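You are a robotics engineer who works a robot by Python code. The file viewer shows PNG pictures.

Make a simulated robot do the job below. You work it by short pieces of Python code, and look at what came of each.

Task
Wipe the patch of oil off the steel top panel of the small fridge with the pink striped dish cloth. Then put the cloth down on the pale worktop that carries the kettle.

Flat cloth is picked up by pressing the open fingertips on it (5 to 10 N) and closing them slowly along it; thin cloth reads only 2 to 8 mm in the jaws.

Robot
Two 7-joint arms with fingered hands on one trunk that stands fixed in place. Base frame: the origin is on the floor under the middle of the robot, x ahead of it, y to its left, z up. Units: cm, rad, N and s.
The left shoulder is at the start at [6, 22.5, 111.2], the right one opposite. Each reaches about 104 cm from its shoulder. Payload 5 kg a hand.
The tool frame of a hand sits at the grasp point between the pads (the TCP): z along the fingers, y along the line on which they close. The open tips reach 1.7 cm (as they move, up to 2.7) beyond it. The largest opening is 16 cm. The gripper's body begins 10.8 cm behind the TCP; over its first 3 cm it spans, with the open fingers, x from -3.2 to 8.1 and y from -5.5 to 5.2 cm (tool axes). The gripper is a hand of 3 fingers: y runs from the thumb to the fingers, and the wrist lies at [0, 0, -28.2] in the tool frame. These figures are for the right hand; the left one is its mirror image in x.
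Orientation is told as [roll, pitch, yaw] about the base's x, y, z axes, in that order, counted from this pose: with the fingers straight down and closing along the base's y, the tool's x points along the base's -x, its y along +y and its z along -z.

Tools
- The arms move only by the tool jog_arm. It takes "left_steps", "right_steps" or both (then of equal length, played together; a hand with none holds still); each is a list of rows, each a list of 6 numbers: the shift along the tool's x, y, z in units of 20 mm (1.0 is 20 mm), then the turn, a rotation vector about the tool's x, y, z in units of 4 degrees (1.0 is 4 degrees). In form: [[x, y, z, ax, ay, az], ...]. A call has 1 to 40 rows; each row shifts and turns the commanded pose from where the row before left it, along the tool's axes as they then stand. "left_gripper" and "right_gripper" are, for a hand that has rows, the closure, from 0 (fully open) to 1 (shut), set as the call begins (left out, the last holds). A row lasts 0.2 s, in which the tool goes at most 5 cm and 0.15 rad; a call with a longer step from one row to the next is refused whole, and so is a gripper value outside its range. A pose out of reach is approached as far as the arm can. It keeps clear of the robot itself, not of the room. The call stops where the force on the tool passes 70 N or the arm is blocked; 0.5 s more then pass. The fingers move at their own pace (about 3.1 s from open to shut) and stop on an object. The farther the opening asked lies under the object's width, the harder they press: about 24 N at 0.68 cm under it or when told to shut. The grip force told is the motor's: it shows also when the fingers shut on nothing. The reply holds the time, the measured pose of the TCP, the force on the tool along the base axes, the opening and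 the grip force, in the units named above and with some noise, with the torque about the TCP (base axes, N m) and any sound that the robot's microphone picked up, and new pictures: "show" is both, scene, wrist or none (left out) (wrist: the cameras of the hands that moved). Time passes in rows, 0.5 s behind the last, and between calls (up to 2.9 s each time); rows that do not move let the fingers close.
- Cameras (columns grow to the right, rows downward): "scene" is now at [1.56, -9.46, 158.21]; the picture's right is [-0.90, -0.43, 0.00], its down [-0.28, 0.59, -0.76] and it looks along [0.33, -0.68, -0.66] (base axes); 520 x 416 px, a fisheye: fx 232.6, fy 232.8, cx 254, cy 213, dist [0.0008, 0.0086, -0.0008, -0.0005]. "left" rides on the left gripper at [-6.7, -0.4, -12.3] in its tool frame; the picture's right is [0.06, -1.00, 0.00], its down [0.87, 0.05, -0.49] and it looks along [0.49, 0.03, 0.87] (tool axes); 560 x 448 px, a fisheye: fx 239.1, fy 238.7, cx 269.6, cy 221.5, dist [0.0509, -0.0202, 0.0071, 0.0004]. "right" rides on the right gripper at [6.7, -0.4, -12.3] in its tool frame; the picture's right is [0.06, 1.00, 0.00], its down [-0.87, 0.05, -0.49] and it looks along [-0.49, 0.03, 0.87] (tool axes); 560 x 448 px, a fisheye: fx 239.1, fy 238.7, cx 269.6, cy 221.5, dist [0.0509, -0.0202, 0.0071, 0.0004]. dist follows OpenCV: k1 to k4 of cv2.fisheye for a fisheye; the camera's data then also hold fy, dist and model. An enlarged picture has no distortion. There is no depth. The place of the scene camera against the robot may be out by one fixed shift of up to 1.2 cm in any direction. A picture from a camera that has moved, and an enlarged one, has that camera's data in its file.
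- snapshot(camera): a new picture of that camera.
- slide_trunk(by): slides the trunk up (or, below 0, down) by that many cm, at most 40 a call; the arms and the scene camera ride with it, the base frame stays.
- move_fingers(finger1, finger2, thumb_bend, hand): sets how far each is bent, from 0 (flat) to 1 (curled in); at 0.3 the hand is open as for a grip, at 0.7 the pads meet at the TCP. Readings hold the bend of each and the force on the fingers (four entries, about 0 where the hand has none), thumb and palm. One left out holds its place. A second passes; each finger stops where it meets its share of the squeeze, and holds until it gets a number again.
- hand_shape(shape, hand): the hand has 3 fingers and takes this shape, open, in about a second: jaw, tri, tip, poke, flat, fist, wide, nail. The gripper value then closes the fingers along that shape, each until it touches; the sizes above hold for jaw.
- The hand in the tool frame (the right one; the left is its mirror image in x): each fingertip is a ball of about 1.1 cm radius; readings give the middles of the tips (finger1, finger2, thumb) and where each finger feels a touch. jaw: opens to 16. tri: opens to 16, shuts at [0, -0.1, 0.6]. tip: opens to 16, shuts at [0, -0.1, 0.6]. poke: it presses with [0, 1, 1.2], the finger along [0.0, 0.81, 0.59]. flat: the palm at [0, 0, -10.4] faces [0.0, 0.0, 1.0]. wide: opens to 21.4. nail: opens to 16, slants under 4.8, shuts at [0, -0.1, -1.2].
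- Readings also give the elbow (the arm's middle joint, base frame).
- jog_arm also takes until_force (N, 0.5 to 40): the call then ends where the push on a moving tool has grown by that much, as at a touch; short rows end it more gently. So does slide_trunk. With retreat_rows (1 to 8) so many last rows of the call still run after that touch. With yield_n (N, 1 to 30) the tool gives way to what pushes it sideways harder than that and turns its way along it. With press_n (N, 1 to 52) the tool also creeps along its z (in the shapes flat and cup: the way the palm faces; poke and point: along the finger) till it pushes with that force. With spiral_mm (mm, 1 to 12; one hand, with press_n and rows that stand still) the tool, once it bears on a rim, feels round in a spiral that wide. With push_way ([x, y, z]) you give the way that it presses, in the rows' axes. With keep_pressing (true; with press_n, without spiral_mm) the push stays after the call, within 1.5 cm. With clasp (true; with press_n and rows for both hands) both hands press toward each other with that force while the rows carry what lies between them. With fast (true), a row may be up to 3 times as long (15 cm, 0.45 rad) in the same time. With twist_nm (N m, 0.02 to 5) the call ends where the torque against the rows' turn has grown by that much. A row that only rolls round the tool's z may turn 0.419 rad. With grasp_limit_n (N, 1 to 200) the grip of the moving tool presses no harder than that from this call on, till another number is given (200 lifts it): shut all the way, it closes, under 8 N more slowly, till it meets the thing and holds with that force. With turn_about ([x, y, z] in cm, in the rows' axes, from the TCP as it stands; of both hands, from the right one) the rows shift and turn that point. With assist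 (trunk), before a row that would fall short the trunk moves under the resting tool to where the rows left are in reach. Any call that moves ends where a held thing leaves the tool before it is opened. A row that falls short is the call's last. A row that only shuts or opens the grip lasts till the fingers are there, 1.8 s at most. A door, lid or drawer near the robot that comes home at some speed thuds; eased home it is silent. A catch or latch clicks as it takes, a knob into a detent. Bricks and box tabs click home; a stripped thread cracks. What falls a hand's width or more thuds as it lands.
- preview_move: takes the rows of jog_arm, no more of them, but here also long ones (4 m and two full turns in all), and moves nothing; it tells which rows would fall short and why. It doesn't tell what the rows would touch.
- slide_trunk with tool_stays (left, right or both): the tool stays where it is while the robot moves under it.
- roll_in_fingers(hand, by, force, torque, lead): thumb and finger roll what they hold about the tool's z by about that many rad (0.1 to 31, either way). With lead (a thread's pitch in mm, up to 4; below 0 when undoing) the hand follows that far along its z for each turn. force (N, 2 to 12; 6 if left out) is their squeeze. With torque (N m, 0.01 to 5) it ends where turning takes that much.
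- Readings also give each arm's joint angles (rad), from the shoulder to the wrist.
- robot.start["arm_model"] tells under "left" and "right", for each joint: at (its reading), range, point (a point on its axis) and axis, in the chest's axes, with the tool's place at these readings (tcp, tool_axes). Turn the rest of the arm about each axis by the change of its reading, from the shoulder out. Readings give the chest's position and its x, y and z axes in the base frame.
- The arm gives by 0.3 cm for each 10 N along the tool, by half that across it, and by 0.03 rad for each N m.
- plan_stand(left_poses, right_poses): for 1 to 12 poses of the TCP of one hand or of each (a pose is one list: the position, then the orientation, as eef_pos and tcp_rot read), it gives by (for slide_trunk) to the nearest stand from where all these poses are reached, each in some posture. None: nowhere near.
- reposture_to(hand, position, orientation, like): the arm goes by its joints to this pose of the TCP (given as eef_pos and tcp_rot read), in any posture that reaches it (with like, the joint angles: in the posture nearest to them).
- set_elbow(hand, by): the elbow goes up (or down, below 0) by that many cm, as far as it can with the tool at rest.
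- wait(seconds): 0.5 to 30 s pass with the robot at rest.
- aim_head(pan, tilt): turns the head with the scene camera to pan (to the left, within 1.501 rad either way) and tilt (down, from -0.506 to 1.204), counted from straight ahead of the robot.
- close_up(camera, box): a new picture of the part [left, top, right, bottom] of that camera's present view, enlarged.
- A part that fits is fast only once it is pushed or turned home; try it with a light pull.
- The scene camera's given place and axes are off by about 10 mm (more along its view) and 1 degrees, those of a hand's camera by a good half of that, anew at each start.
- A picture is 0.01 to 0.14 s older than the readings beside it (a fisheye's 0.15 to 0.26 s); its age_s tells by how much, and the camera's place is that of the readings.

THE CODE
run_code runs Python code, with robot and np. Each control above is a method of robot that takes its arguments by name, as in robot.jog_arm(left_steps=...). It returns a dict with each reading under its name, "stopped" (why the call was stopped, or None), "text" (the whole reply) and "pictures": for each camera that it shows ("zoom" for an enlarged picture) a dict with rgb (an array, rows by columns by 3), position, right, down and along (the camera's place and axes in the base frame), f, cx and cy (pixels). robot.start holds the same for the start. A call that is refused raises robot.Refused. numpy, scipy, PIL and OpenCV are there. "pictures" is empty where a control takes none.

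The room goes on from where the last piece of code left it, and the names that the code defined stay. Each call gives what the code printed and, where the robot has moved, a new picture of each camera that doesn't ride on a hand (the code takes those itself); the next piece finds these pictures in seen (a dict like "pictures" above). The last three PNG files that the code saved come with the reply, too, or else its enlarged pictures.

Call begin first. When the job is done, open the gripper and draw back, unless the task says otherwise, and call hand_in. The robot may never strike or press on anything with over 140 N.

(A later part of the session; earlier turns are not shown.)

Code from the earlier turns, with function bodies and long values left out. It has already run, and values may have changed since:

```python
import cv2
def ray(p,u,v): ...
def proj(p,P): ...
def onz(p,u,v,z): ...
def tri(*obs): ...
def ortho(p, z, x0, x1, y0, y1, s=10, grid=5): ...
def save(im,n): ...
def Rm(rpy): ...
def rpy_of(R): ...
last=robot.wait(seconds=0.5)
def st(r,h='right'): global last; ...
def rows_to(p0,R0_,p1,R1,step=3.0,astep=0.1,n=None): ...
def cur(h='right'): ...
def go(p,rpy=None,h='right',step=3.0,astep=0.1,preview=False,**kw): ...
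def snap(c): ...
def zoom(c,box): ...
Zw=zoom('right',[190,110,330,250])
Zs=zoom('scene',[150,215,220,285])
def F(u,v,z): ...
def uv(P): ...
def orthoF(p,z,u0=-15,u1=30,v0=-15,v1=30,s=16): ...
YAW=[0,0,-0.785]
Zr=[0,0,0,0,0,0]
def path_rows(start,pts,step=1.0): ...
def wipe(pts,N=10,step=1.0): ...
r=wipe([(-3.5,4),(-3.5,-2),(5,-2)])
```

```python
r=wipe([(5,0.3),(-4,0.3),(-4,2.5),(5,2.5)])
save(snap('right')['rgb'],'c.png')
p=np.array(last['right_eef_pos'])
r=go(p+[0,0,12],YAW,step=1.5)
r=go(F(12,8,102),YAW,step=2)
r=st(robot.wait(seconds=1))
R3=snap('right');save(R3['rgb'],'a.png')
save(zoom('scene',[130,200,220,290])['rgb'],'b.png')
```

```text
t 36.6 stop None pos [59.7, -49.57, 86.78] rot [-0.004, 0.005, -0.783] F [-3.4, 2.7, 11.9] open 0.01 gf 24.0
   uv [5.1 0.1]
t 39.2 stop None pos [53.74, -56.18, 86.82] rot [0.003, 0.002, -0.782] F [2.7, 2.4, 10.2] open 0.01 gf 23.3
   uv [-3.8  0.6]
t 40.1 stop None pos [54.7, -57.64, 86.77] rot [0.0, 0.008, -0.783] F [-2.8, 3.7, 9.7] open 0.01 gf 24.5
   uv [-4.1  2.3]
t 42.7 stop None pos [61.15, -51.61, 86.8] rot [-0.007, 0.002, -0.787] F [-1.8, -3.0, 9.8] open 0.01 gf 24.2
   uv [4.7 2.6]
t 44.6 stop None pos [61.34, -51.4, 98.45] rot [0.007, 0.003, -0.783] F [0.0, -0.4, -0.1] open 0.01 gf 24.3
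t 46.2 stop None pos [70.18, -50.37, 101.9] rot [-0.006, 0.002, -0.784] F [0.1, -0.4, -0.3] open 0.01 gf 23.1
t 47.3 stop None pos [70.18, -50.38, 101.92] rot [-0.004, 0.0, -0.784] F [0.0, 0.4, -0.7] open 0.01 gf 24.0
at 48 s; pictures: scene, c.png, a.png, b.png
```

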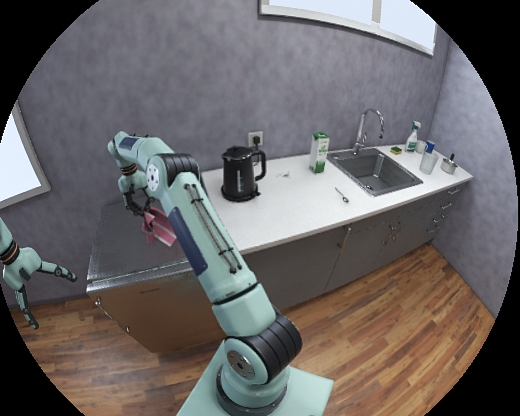

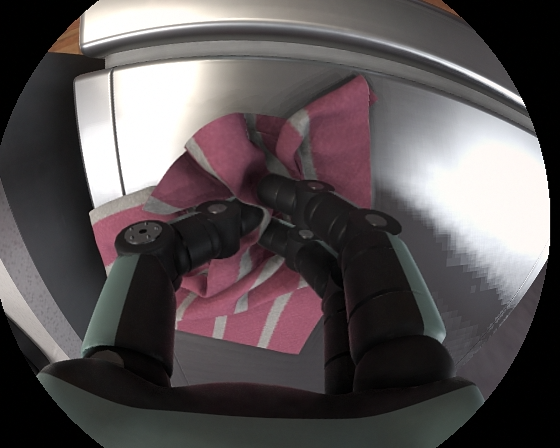

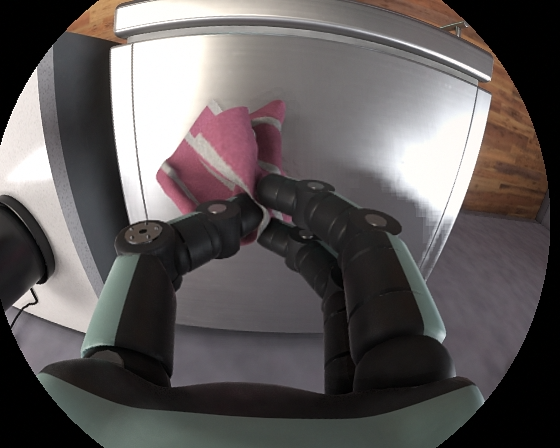

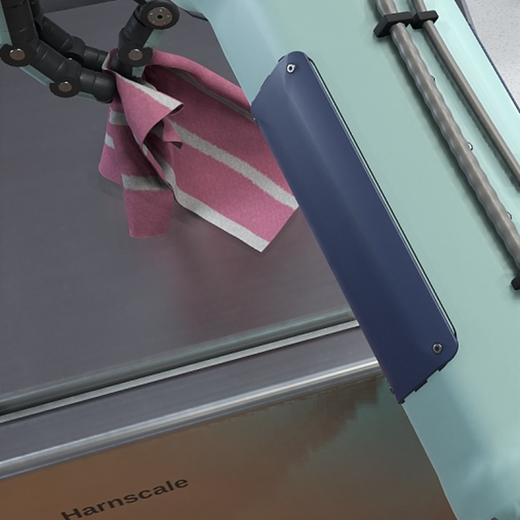

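```python
print(proj(R3,[F(0,0,85)]))
Za=zoom('right',[115,20,255,140]);save(Za['rgb'],'a.png')
Zb=zoom('left',[455,120,550,225]);save(Zb['rgb'],'b.png')
save(orthoF(R3,85),'c.png')
```

```text
[[172.75588739  84.32290418]]
at 48 s; pictures: a.png, b.png, c.png
```

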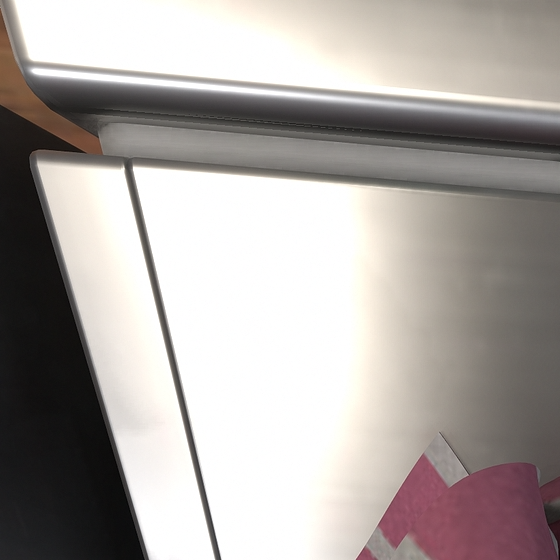

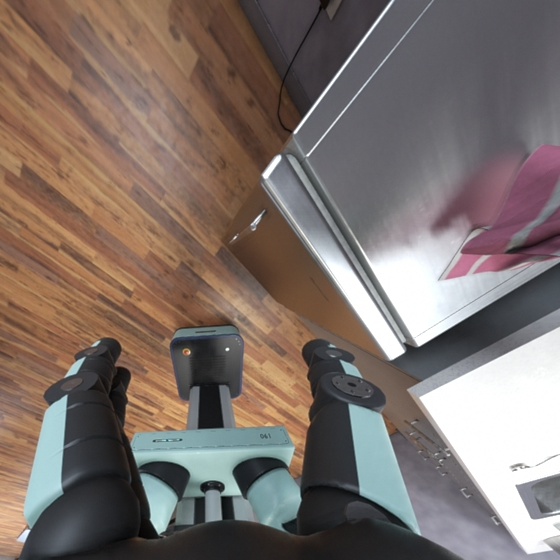

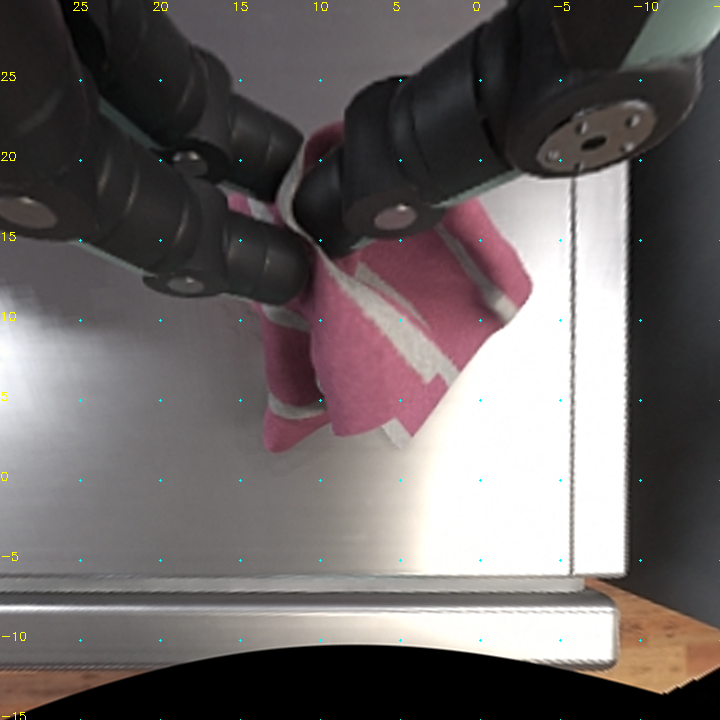

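```python
r=go(F(12,4,113),YAW,step=2)
r=go(F(12,-3,114),YAW,step=2)
r=st(robot.wait(seconds=1))
Zs1=zoom('scene',[150,215,220,285]); save(Zs1['rgb'],'a.png')
R4=snap('right');save(R4['rgb'],'b.png')
q=proj(R4,[F(0,0,85)])[0].astype(int);print(q)
Za=zoom('right',[int(q[0]-55),int(q[1]-55),int(q[0]+55),int(q[1]+55)]);save(Za['rgb'],'c.png')
```

```text
t 49.7 stop None pos [67.13, -47.37, 112.83] rot [-0.003, -0.003, -0.781] F [-0.4, -0.8, -0.7] open 0.01 gf 23.6
t 51.0 stop None pos [62.61, -42.56, 114.01] rot [0.009, 0.001, -0.791] F [0.0, 0.0, -0.6] open 0.01 gf 23.6
t 52.1 stop None pos [62.61, -42.59, 114.01] rot [0.009, 0.003, -0.791] F [1.1, 1.1, -0.6] open 0.01 gf 24.1
[198 150]
at 53 s; pictures: scene, a.png, b.png, c.png
```

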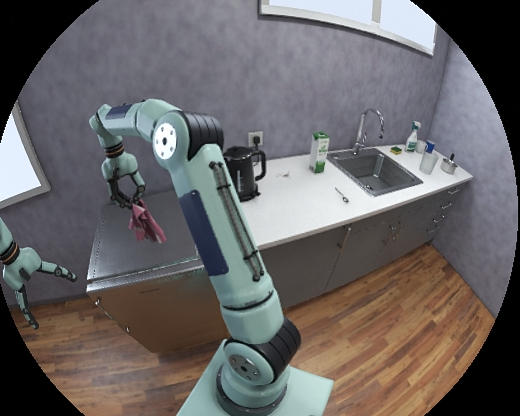

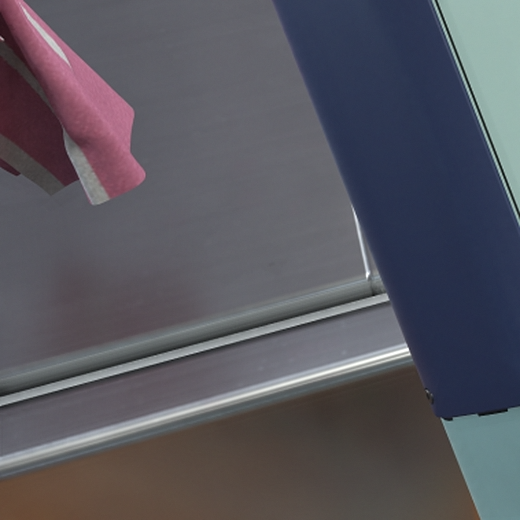

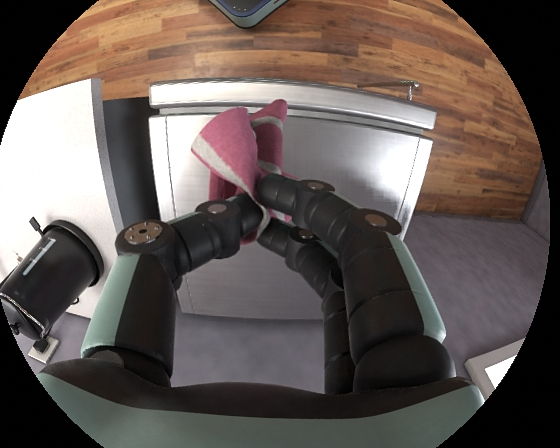

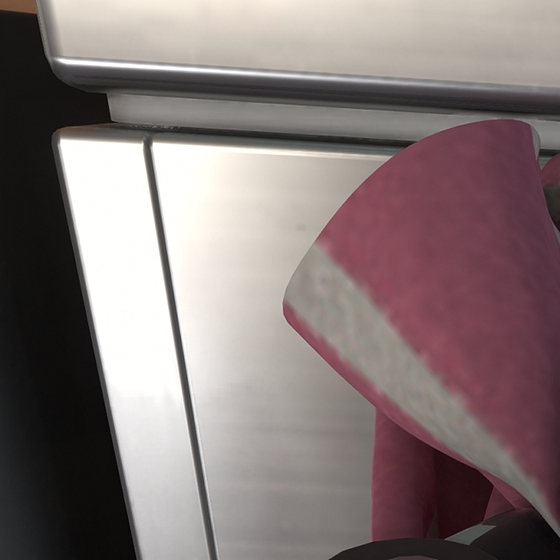

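```python
def avgzoom(c,box,n=4):
    ims=[zoom(c,box) for i in range(n)]
    z=dict(ims[0]); z['rgbf']=np.mean([i['rgb'].astype(float) for i in ims],0); return z
Zs1=avgzoom('scene',[150,215,220,285])
def enh(im,ref=(slice(150,300),slice(150,330)),g=8):
    im=cv2.GaussianBlur(im.astype(float),(0,0),1.2); m=np.median(im[ref].reshape(-1,3),0)
    return np.clip(128+(im-m)*g,0,255).astype(np.uint8)
def yel(im,g=15):
    im=cv2.GaussianBlur(im.astype(float),(0,0),2); y=im[...,1]-im[...,2]; y-=np.median(y[150:300,150:330])
    return np.clip(128+y*g,0,255).astype(np.uint8)
save(np.hstack([enh(Zs['rgb']),enh(Zs1['rgbf'])]),'a.png')
save(np.hstack([yel(Zs['rgb']),yel(Zs1['rgbf'])]),'b.png')
```

```text
at 56 s; pictures: a.png, b.png
```

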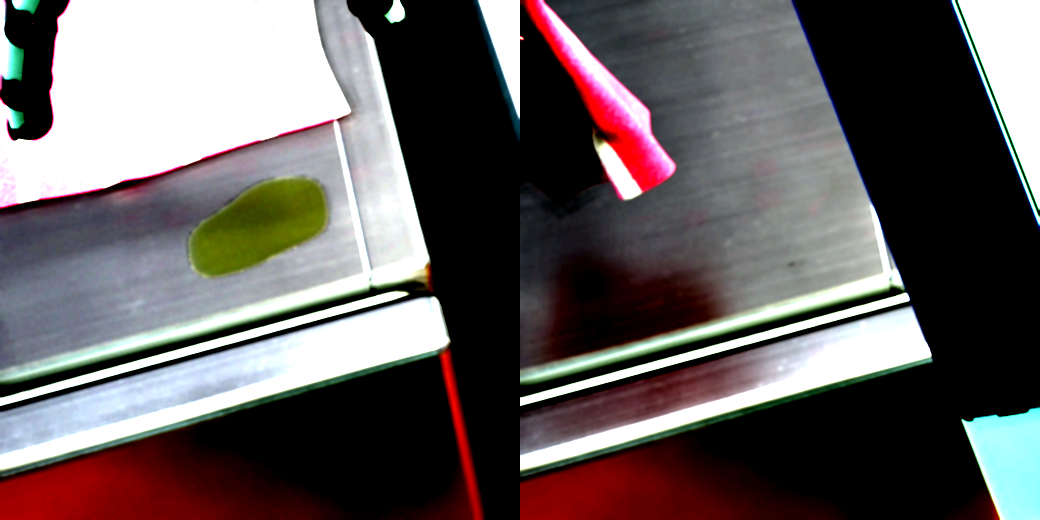

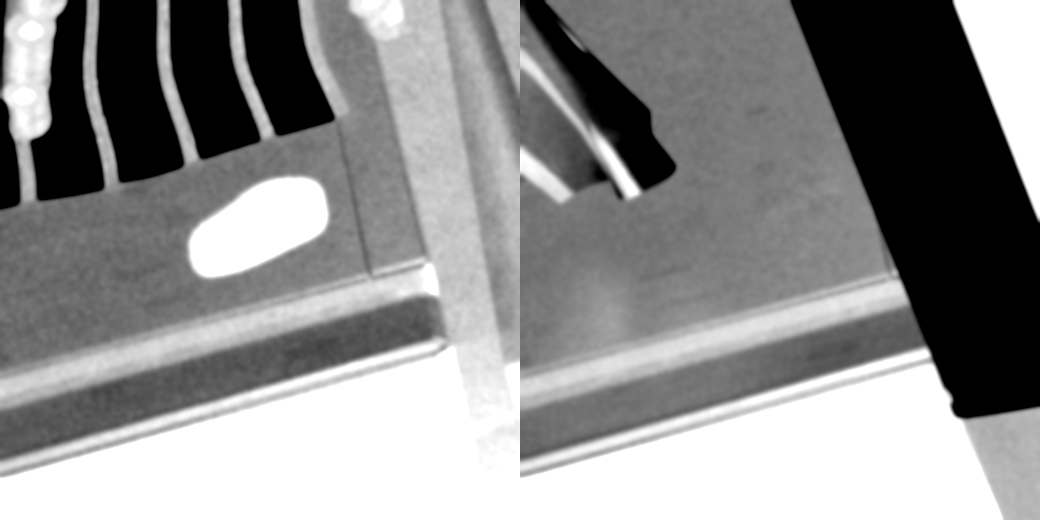

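```python
print('speck',uv(onz(Zs1,273,264,85)),uv(onz(Za,300,227,85)))
r=go(F(6,12,111),YAW,step=2)
r=go(F(6,12,103),YAW,step=1.5)
r=go(F(6,1,88.5),YAW,step=1.2)
r=st(robot.jog_arm(right_steps=[[0,0,0.1,0,0,0]]*10,until_force=3))
r=st(robot.jog_arm(right_steps=[Zr]*6,press_n=10))
save(snap('right')['rgb'],'a.png')
save(zoom('scene',[130,200,220,290])['rgb'],'b.png')
```

```text
speck [ 0.2 -3.9] [-0.4 -3.4]
t 58.1 stop None pos [67.88, -55.9, 111.61] rot [-0.004, 0.0, -0.784] F [-0.3, -0.4, 0.0] open 0.01 gf 23.2
t 59.9 stop None pos [68.81, -57.11, 102.85] rot [0.0, -0.001, -0.787] F [0.5, -0.4, -0.6] open 0.01 gf 23.4
t 63.6 stop None pos [61.01, -49.65, 88.46] rot [0.0, -0.001, -0.787] F [-0.4, -1.8, -0.2] open 0.01 gf 23.6
t 66.1 stop stopped in row 9 (right hand): the force on the tool changed by as much as was asked; the commanded pose now lies on the row's line, as far along as the tool got pos [61.05, -49.57, 87.14] rot [0.0, -0.001, -0.787] F [-0.9, 0.3, 0.9] open 0.01 gf 24.2
t 67.5 stop None pos [60.87, -49.59, 87.0] rot [0.004, -0.004, -0.787] F [-1.1, 0.2, 11.6] open 0.01 gf 24.0
at 67 s; pictures: scene, a.png, b.png
```

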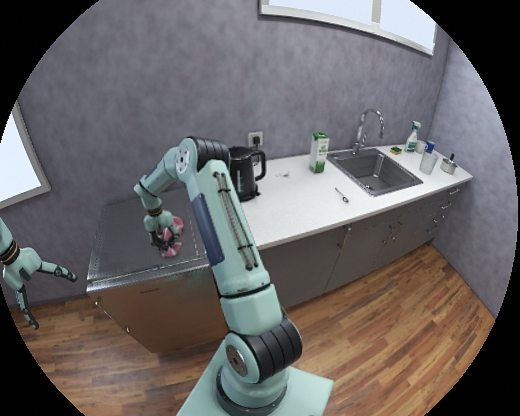

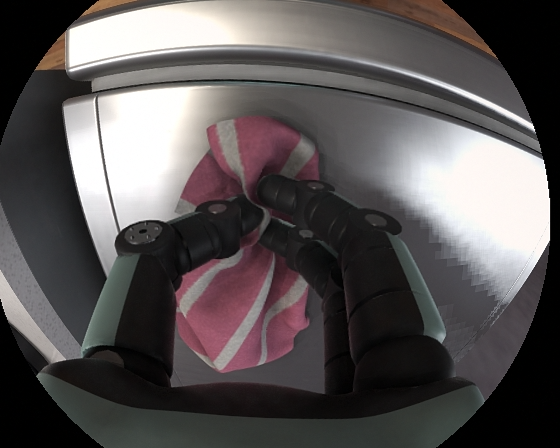

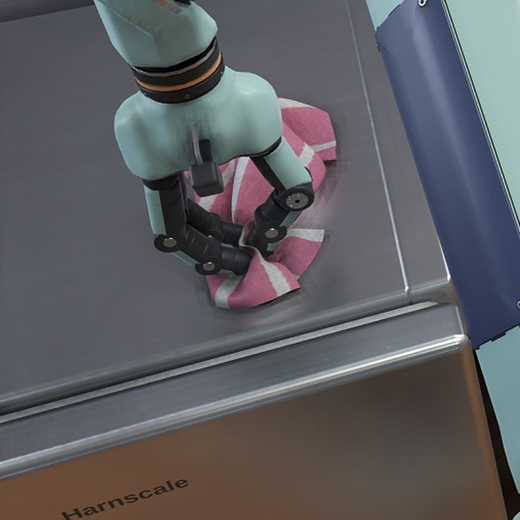

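```python
r=wipe([(5.5,-3.3),(-4.3,-3.3),(-4.3,-2.4),(5,-2.4),(5,-0.7),(-4.3,-0.7),(-4.3,1.4),(5,1.4),(5,3.5),(-4.3,3.5),(-2,3.5)],N=11)
save(snap('right')['rgb'],'c.png')
p=np.array(last['right_eef_pos'])
r=go(F(3,4,100),YAW,step=1.5)
r=go(F(10,2,113),YAW,step=2)
r=go(F(12,-3,114),YAW,step=2)
r=st(robot.wait(seconds=1))
Zs2=avgzoom('scene',[150,215,220,285])
save(np.hstack([Zs2['rgb'],enh(Zs2['rgbf'])]),'a.png')
save(np.hstack([yel(Zs1['rgbf']),yel(Zs2['rgbf'])]),'b.png')
```

```text
t 68.9 stop None pos [57.93, -46.97, 86.89] rot [0.005, -0.015, -0.784] F [3.5, -1.6, 10.4] open 0.01 gf 23.9
   uv [ 5.7 -3. ]
t 71.5 stop None pos [50.54, -53.51, 86.93] rot [0.006, -0.008, -0.783] F [2.0, 3.1, 11.9] open 0.01 gf 24.0
   uv [-4.2 -3.6]
t 72.4 stop None pos [51.06, -54.56, 87.04] rot [0.004, -0.005, -0.786] F [-2.6, 1.4, 11.9] open 0.01 gf 24.1
   uv [-4.5 -2.5]
t 74.9 stop None pos [57.82, -48.14, 86.9] rot [0.0, -0.007, -0.788] F [-2.4, -0.8, 10.5] open 0.01 gf 23.4
   uv [ 4.8 -2.2]
t 75.8 stop None pos [59.08, -48.86, 86.83] rot [0.003, -0.003, -0.786] F [-2.4, 2.4, 11.8] open 0.01 gf 23.7
   uv [ 5.2 -0.8]
t 78.4 stop None pos [52.68, -55.61, 87.02] rot [0.007, -0.008, -0.784] F [1.6, 2.2, 10.3] open 0.01 gf 23.4
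   uv [-4.1 -0.6]
t 79.4 stop None pos [53.72, -57.14, 86.98] rot [0.002, -0.006, -0.785] F [-1.6, 2.1, 11.4] open 0.01 gf 23.7
   uv [-4.5  1.2]
t 81.8 stop None pos [60.51, -50.82, 86.85] rot [0.0, -0.007, -0.788] F [-3.0, -1.9, 11.3] open 0.01 gf 24.3
   uv [4.8 1.6]
t 82.7 stop None pos [62.2, -51.78, 86.92] rot [0.006, -0.002, -0.786] F [-2.6, 2.8, 11.7] open 0.01 gf 23.6
   uv [5.3 3.5]
t 85.2 stop None pos [55.52, -58.52, 86.98] rot [0.008, -0.009, -0.784] F [1.6, 1.8, 11.1] open 0.01 gf 23.8
   uv [-4.2  3.5]
t 86.3 stop None pos [56.87, -57.24, 86.92] rot [0.001, -0.008, -0.788] F [-2.6, -1.4, 10.1] open 0.01 gf 24.1
   uv [-2.3  3.5]
t 88.7 stop None pos [60.93, -53.73, 99.63] rot [-0.002, 0.007, -0.78] F [0.1, -0.8, 0.4] open 0.01 gf 23.9
t 90.9 stop None pos [64.63, -47.47, 112.82] rot [0.0, 0.003, -0.789] F [0.6, -0.7, -0.8] open 0.01 gf 24.0
t 92.2 stop None pos [62.23, -42.51, 114.05] rot [0.0, -0.001, -0.778] F [0.0, 0.6, -0.9] open 0.01 gf 23.8
t 93.3 stop None pos [62.23, -42.51, 114.03] rot [0.0, 0.0, -0.778] F [-1.1, 0.0, -0.5] open 0.01 gf 24.0
at 94 s; pictures: scene, c.png, a.png, b.png
```

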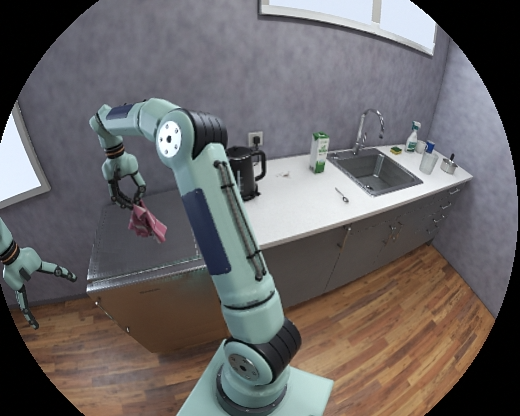

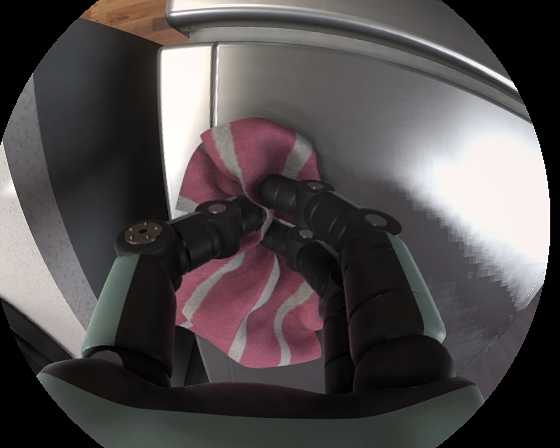

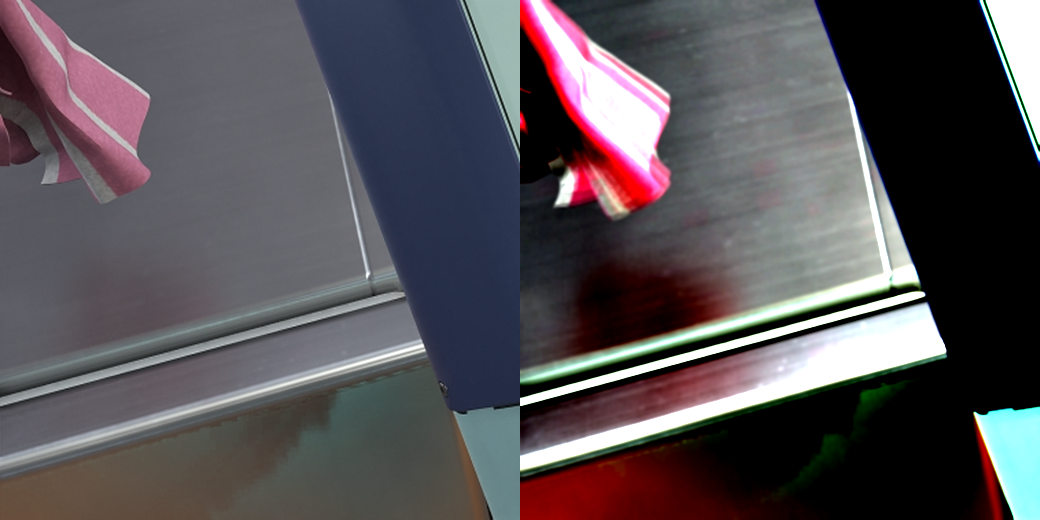

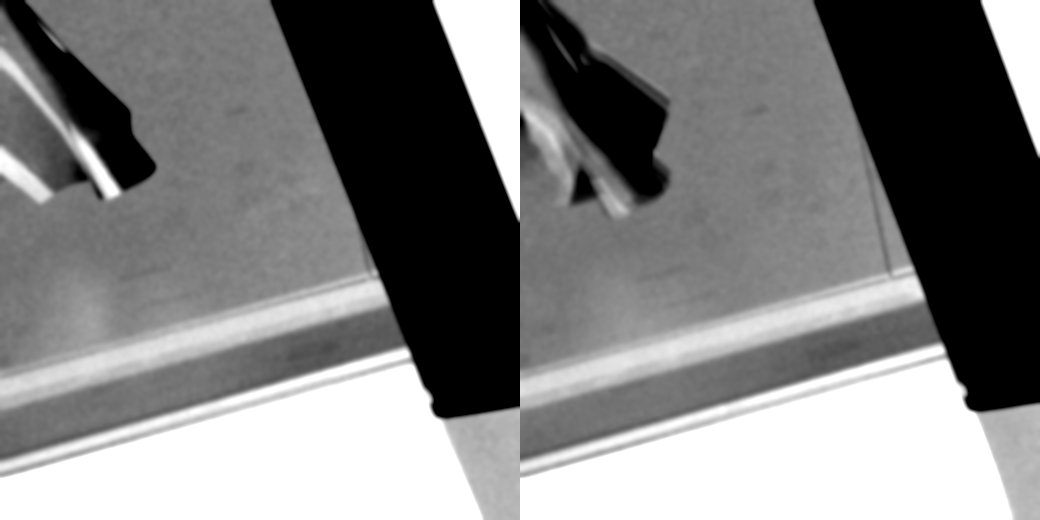

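```python
r=go(F(5,-2,119),YAW,step=2)
r=go(F(-18,-2,119),YAW,step=2.5)
r=st(robot.wait(seconds=1))
R5=snap('right');save(R5['rgb'],'a.png')
q=proj(R5,[F(0,0,85)])[0].astype(int);print(q)
Za=zoom('right',[int(q[0]-50),int(q[1]-50),int(q[0]+50),int(q[1]+50)]);save(Za['rgb'],'b.png')
S5=seen['scene']
save(np.hstack([orthoF(R5,90,-85,-5,-25,50,s=7),orthoF(S5,90,-85,-5,-25,50,s=7)]),'c.png')
print('spoon',uv(onz(S5,342,195,90)),'milk',uv(onz(S5,317,171,90)),'splat',uv(onz(S5,286,175,90)))
```

```text
t 98.0 stop None pos [58.03, -48.11, 119.07] rot [0.003, 0.0, -0.788] F [-0.3, 0.5, -0.1] open 0.01 gf 24.7
t 100.6 stop None pos [41.94, -64.35, 119.02] rot [-0.004, 0.002, -0.784] F [0.1, 0.4, 0.3] open 0.01 gf 24.3
t 101.7 stop None pos [41.96, -64.34, 119.0] rot [-0.006, 0.002, -0.784] F [0.1, -0.2, -0.3] open 0.01 gf 24.0
[357 150]
spoon [-81.5   3.4] milk [-81.3  28.5] splat [-61.3  29.8]
at 102 s; pictures: scene, a.png, b.png, c.png
```

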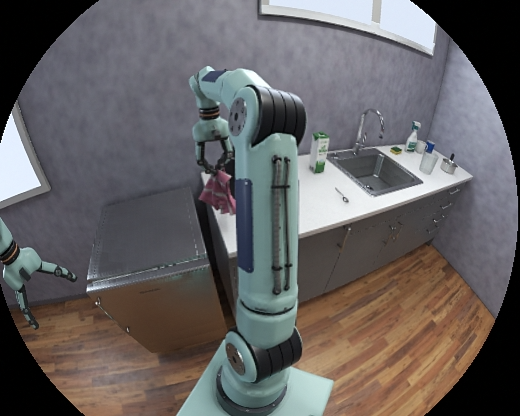

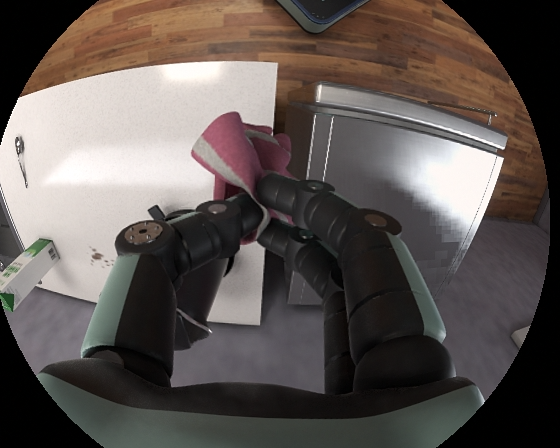

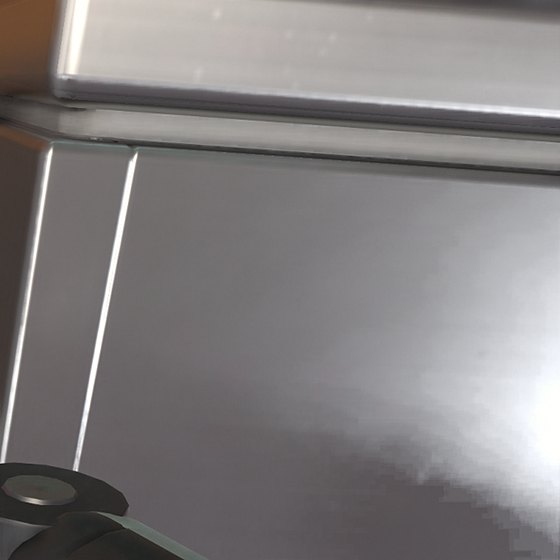

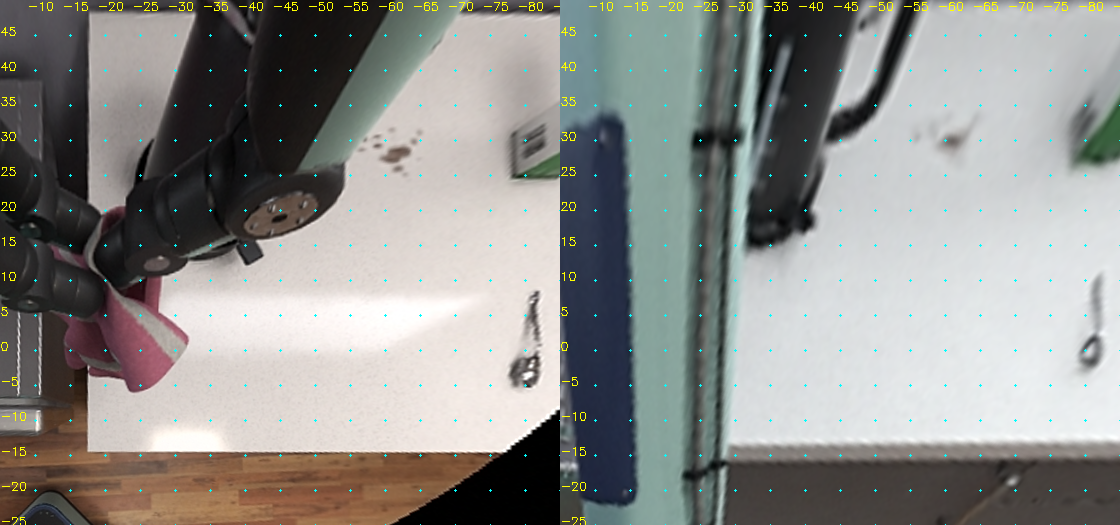

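```python
Y2=[0,0,-0.785]
r=go(F(-36,-4,116),Y2,step=2.5)
go(F(-54,-1,112),Y2,step=2.5,preview=True)
r=go(F(-50,-3,114),Y2,step=2.5)
r=st(robot.wait(seconds=1));print(r['right_joint angles'],r['right_elbow'])
R6=snap('right');save(R6['rgb'],'a.png')
save(zoom('scene',[200,100,380,280])['rgb'],'b.png')
```

```text
t 107.5 stop None pos [27.79, -75.95, 115.77] rot [-0.001, -0.005, -0.784] F [-0.4, 0.5, -0.8] open 0.01 gf 24.1
every row is in reach
right fingertips at the last pose, as now bent (base frame): [[16.4, -88.9, 111.7], [18.5, -91.1, 111.5], [16.3, -91.1, 111.7]]
t 109.4 stop None pos [18.53, -86.15, 114.08] rot [0.004, 0.001, -0.784] F [0.6, 0.1, 0.3] open 0.01 gf 24.1
t 110.5 stop None pos [18.55, -86.13, 114.1] rot [0.001, -0.003, -0.785] F [0.4, -1.1, 0.4] open 0.01 gf 24.1
[1.15, 0.394, -0.316, 0.852, -0.539, 1.902, -2.808] [12.45, -51.51, 138.87]
at 111 s; pictures: scene, a.png, b.png
```

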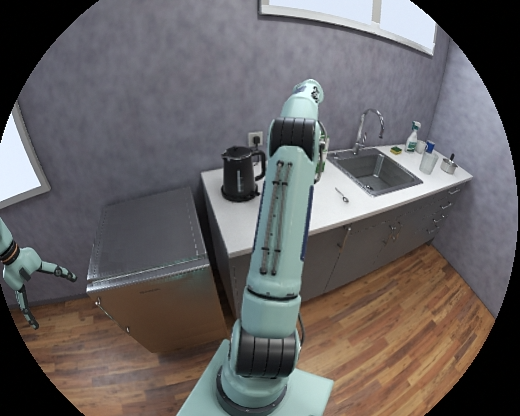

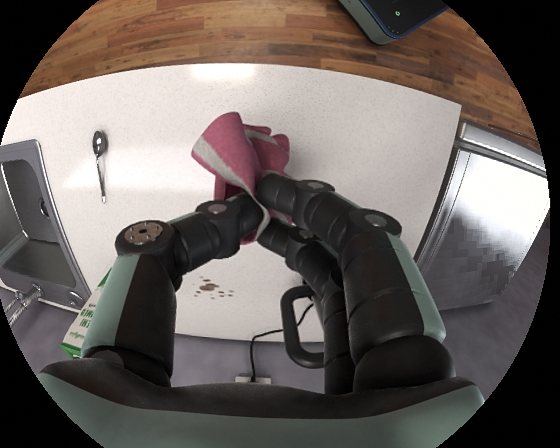

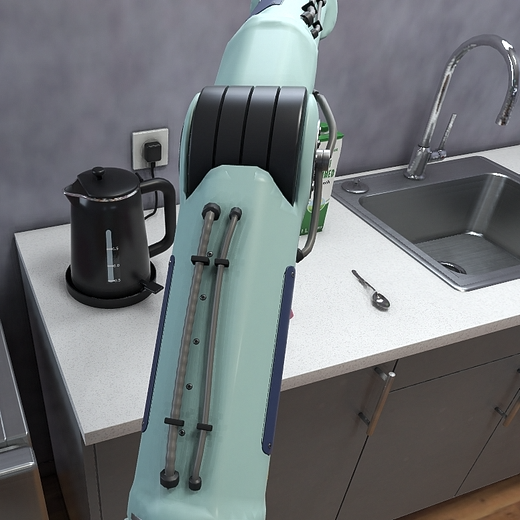

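```python
Zt=avgzoom('scene',[85,175,220,300],n=3); Zs3=avgzoom('scene',[150,215,220,285],n=3)
save(np.hstack([Zt['rgb'],enh(Zs3['rgbf'])]),'a.png')
Y2=[0,0,-1.1]
r=go(F(-54,2,109),Y2,step=1.5,astep=0.06)
r=go(F(-54,-1,94.5),Y2,step=1.2)
r=st(robot.jog_arm(right_steps=[[0,0,0.15,0,0,0]]*14,until_force=2.5))
save(snap('right')['rgb'],'b.png')
```

```text
t 114.8 stop None pos [19.32, -92.63, 108.77] rot [0.004, -0.001, -1.101] F [-0.8, 0.5, -0.8] open 0.01 gf 24.2
t 118.0 stop None pos [16.75, -90.56, 94.62] rot [-0.002, 0.001, -1.099] F [0.0, -0.5, 0.0] open 0.01 gf 24.1
t 119.8 stop stopped in row 6 (right hand): the force on the tool changed by as much as was asked; the commanded pose now lies on the row's line, as far along as the tool got pos [16.79, -90.57, 93.49] rot [-0.004, 0.001, -1.099] F [-1.0, 0.1, 2.6] open 0.01 gf 23.9
at 120 s; pictures: scene, a.png, b.png
```

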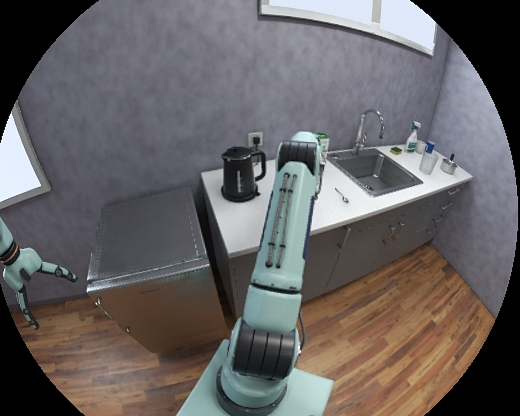

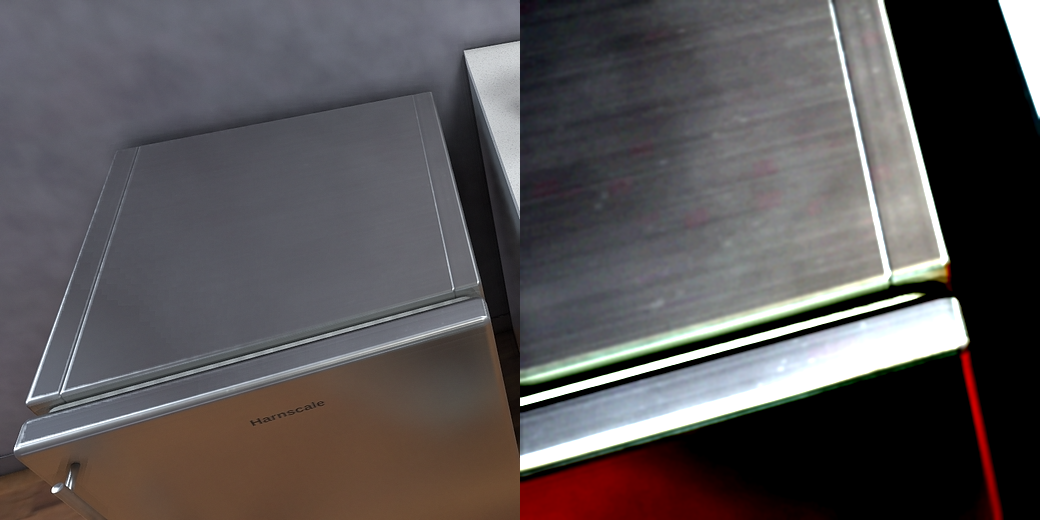

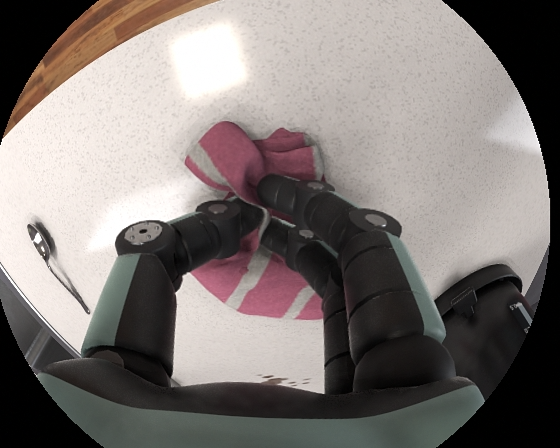

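```python
r=st(robot.jog_arm(right_steps=[[0,0,-0.25,0,0,0]]*2))
r=st(robot.jog_arm(right_steps=[Zr]*10,right_gripper=0.4))
save(snap('right')['rgb'],'a.png')
r=st(robot.jog_arm(right_steps=[[0,0,-0.5,0,0,0]]*12))
r=st(robot.wait(seconds=0.5))
save(snap('right')['rgb'],'b.png')
```

```text
t 120.6 stop None pos [16.81, -90.69, 94.46] rot [-0.004, 0.002, -1.098] F [0.4, -0.4, 1.3] open 0.01 gf 24.4
t 123.5 stop None pos [16.84, -90.69, 94.46] rot [-0.004, 0.002, -1.098] F [-0.3, -0.4, 1.0] open 9.56 gf 0.1
t 126.4 stop None pos [16.83, -90.59, 106.64] rot [-0.004, 0.002, -1.1] F [0.0, 0.3, 0.6] open 9.56 gf 0.1
t 126.9 stop None pos [16.83, -90.59, 106.62] rot [-0.003, 0.002, -1.1] F [0.0, 0.5, -0.8] open 9.56 gf 0.1
at 127 s; pictures: scene, a.png, b.png
```

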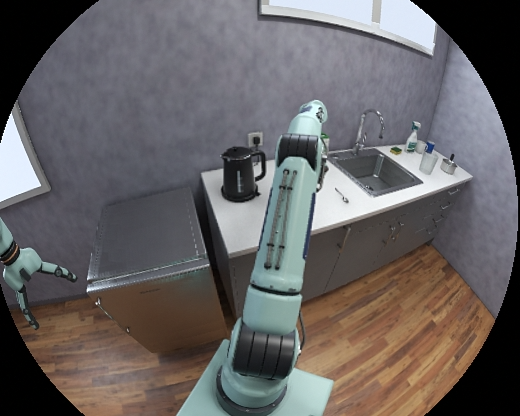

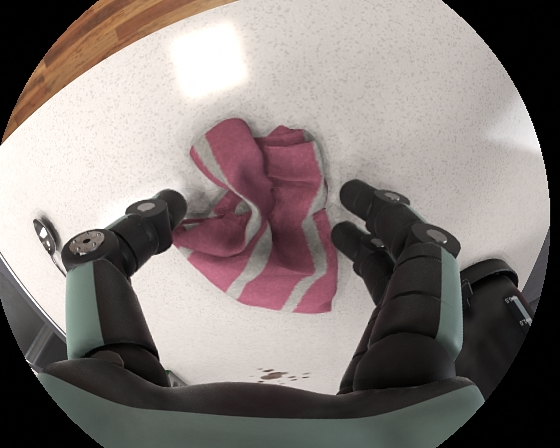

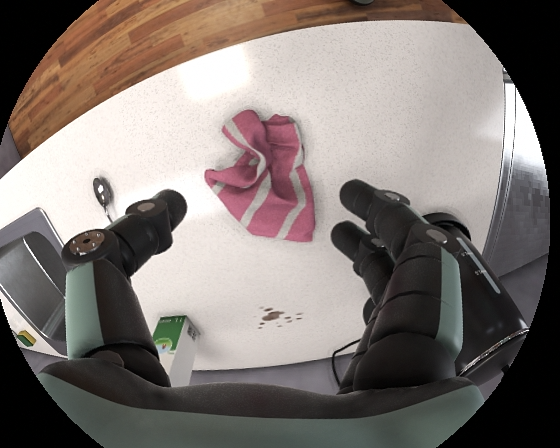

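```python
r=go(F(-40,-14,115),[0,0,-0.9],step=2.5,right_gripper=0.0)
r=go(F(-15,-10,113),YAW,step=2.5)
r=go([52,-50,104],YAW,step=2.5)
r=st(robot.wait(seconds=0.5))
Zw2=avgzoom('right',[190,110,330,250],n=3)
save(np.hstack([Zw['rgb'],Zw2['rgb']]),'a.png')
save(enh(Zw2['rgbf'],ref=(slice(230,400),slice(210,440)),g=4),'b.png')
r=go([45,-42,115],YAW,step=2.5)
r=st(robot.wait(seconds=1))
save(zoom('scene',[200,100,380,280])['rgb'],'c.png')
```

```text
t 129.1 stop None pos [17.79, -71.6, 115.05] rot [-0.002, -0.001, -0.904] F [-0.7, 0.8, -0.1] open 15.89 gf 0.1
t 131.8 stop None pos [38.58, -56.55, 113.06] rot [0.002, 0.001, -0.783] F [0.1, 0.5, 0.2] open 15.89 gf 0.1
t 133.6 stop None pos [51.95, -49.91, 103.88] rot [0.001, 0.003, -0.783] F [0.5, -0.2, -0.1] open 15.89 gf 0.1
t 134.1 stop None pos [51.9, -49.94, 103.9] rot [0.003, 0.0, -0.785] F [-0.4, -0.6, 0.1] open 15.89 gf 0.1
t 135.9 stop None pos [44.86, -42.01, 115.25] rot [-0.001, -0.003, -0.783] F [-1.1, -0.3, 0.6] open 15.89 gf 0.2
t 136.9 stop None pos [44.89, -42.05, 115.2] rot [-0.003, -0.001, -0.783] F [-0.5, 0.1, -0.8] open 15.89 gf 0.1
at 137 s; pictures: scene, a.png, b.png, c.png
```

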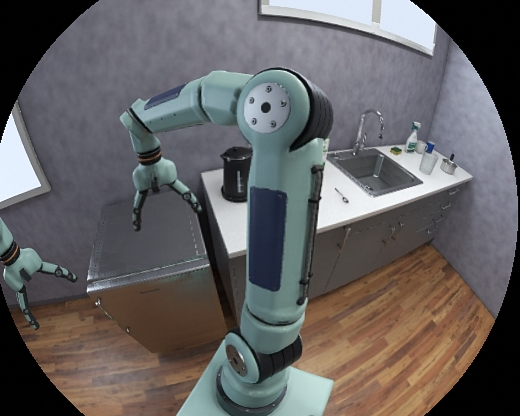

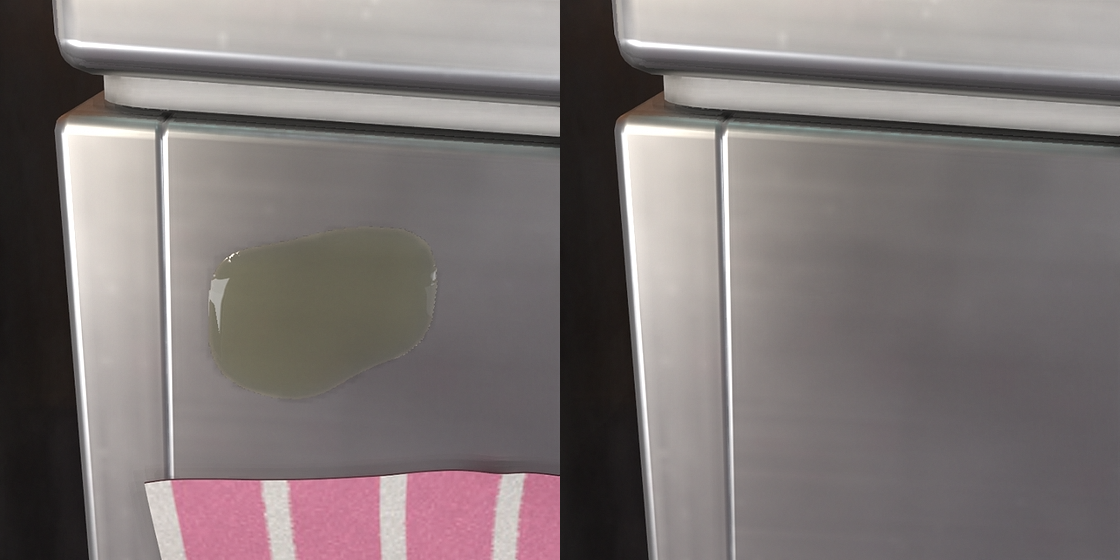

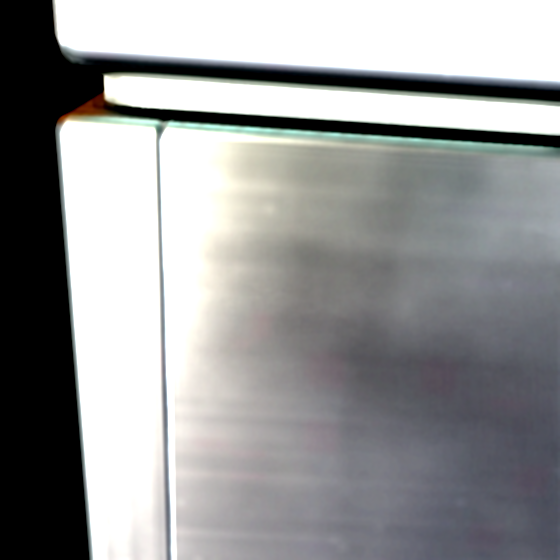

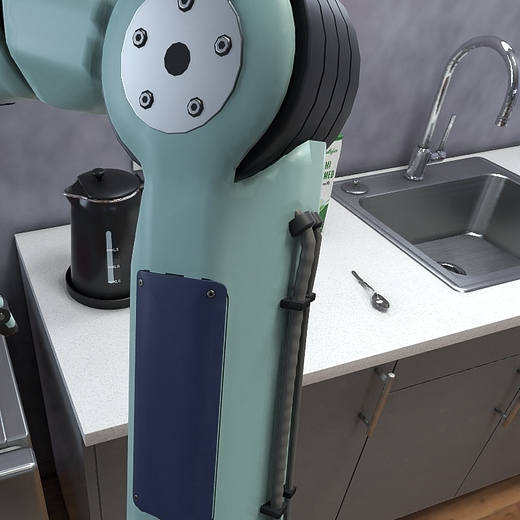

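```python
r=go([58,-40,115],YAW,step=2.5)
r=st(robot.wait(seconds=1))
save(zoom('scene',[200,110,380,290])['rgb'],'a.png')
```

```text
t 138.5 stop None pos [58.02, -40.14, 114.98] rot [0.001, 0.004, -0.786] F [-0.2, 0.1, 0.2] open 15.89 gf 0.1
t 139.5 stop None pos [58.05, -40.14, 115.02] rot [0.002, 0.003, -0.785] F [0.2, 0.2, -0.5] open 15.89 gf 0.0
at 139 s; pictures: scene, a.png
```

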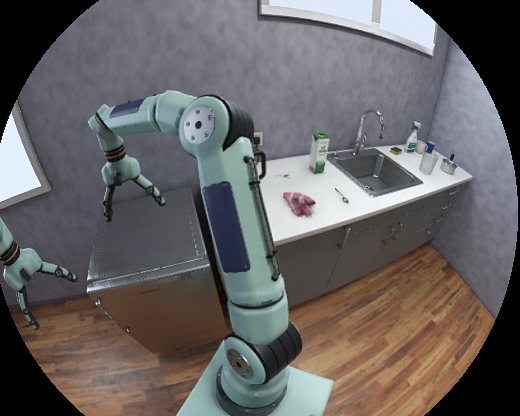

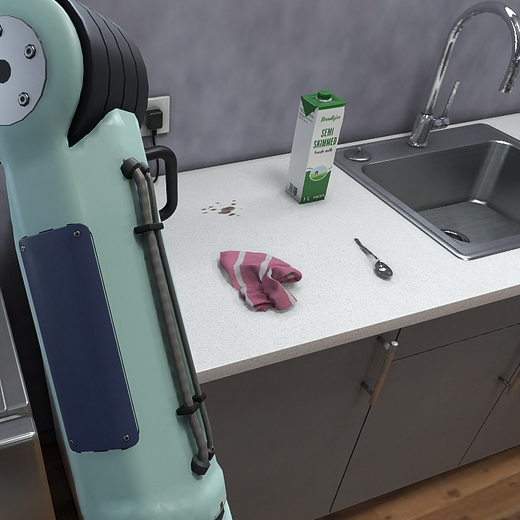

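Request:
hand_in()

```text
Handed in.
```

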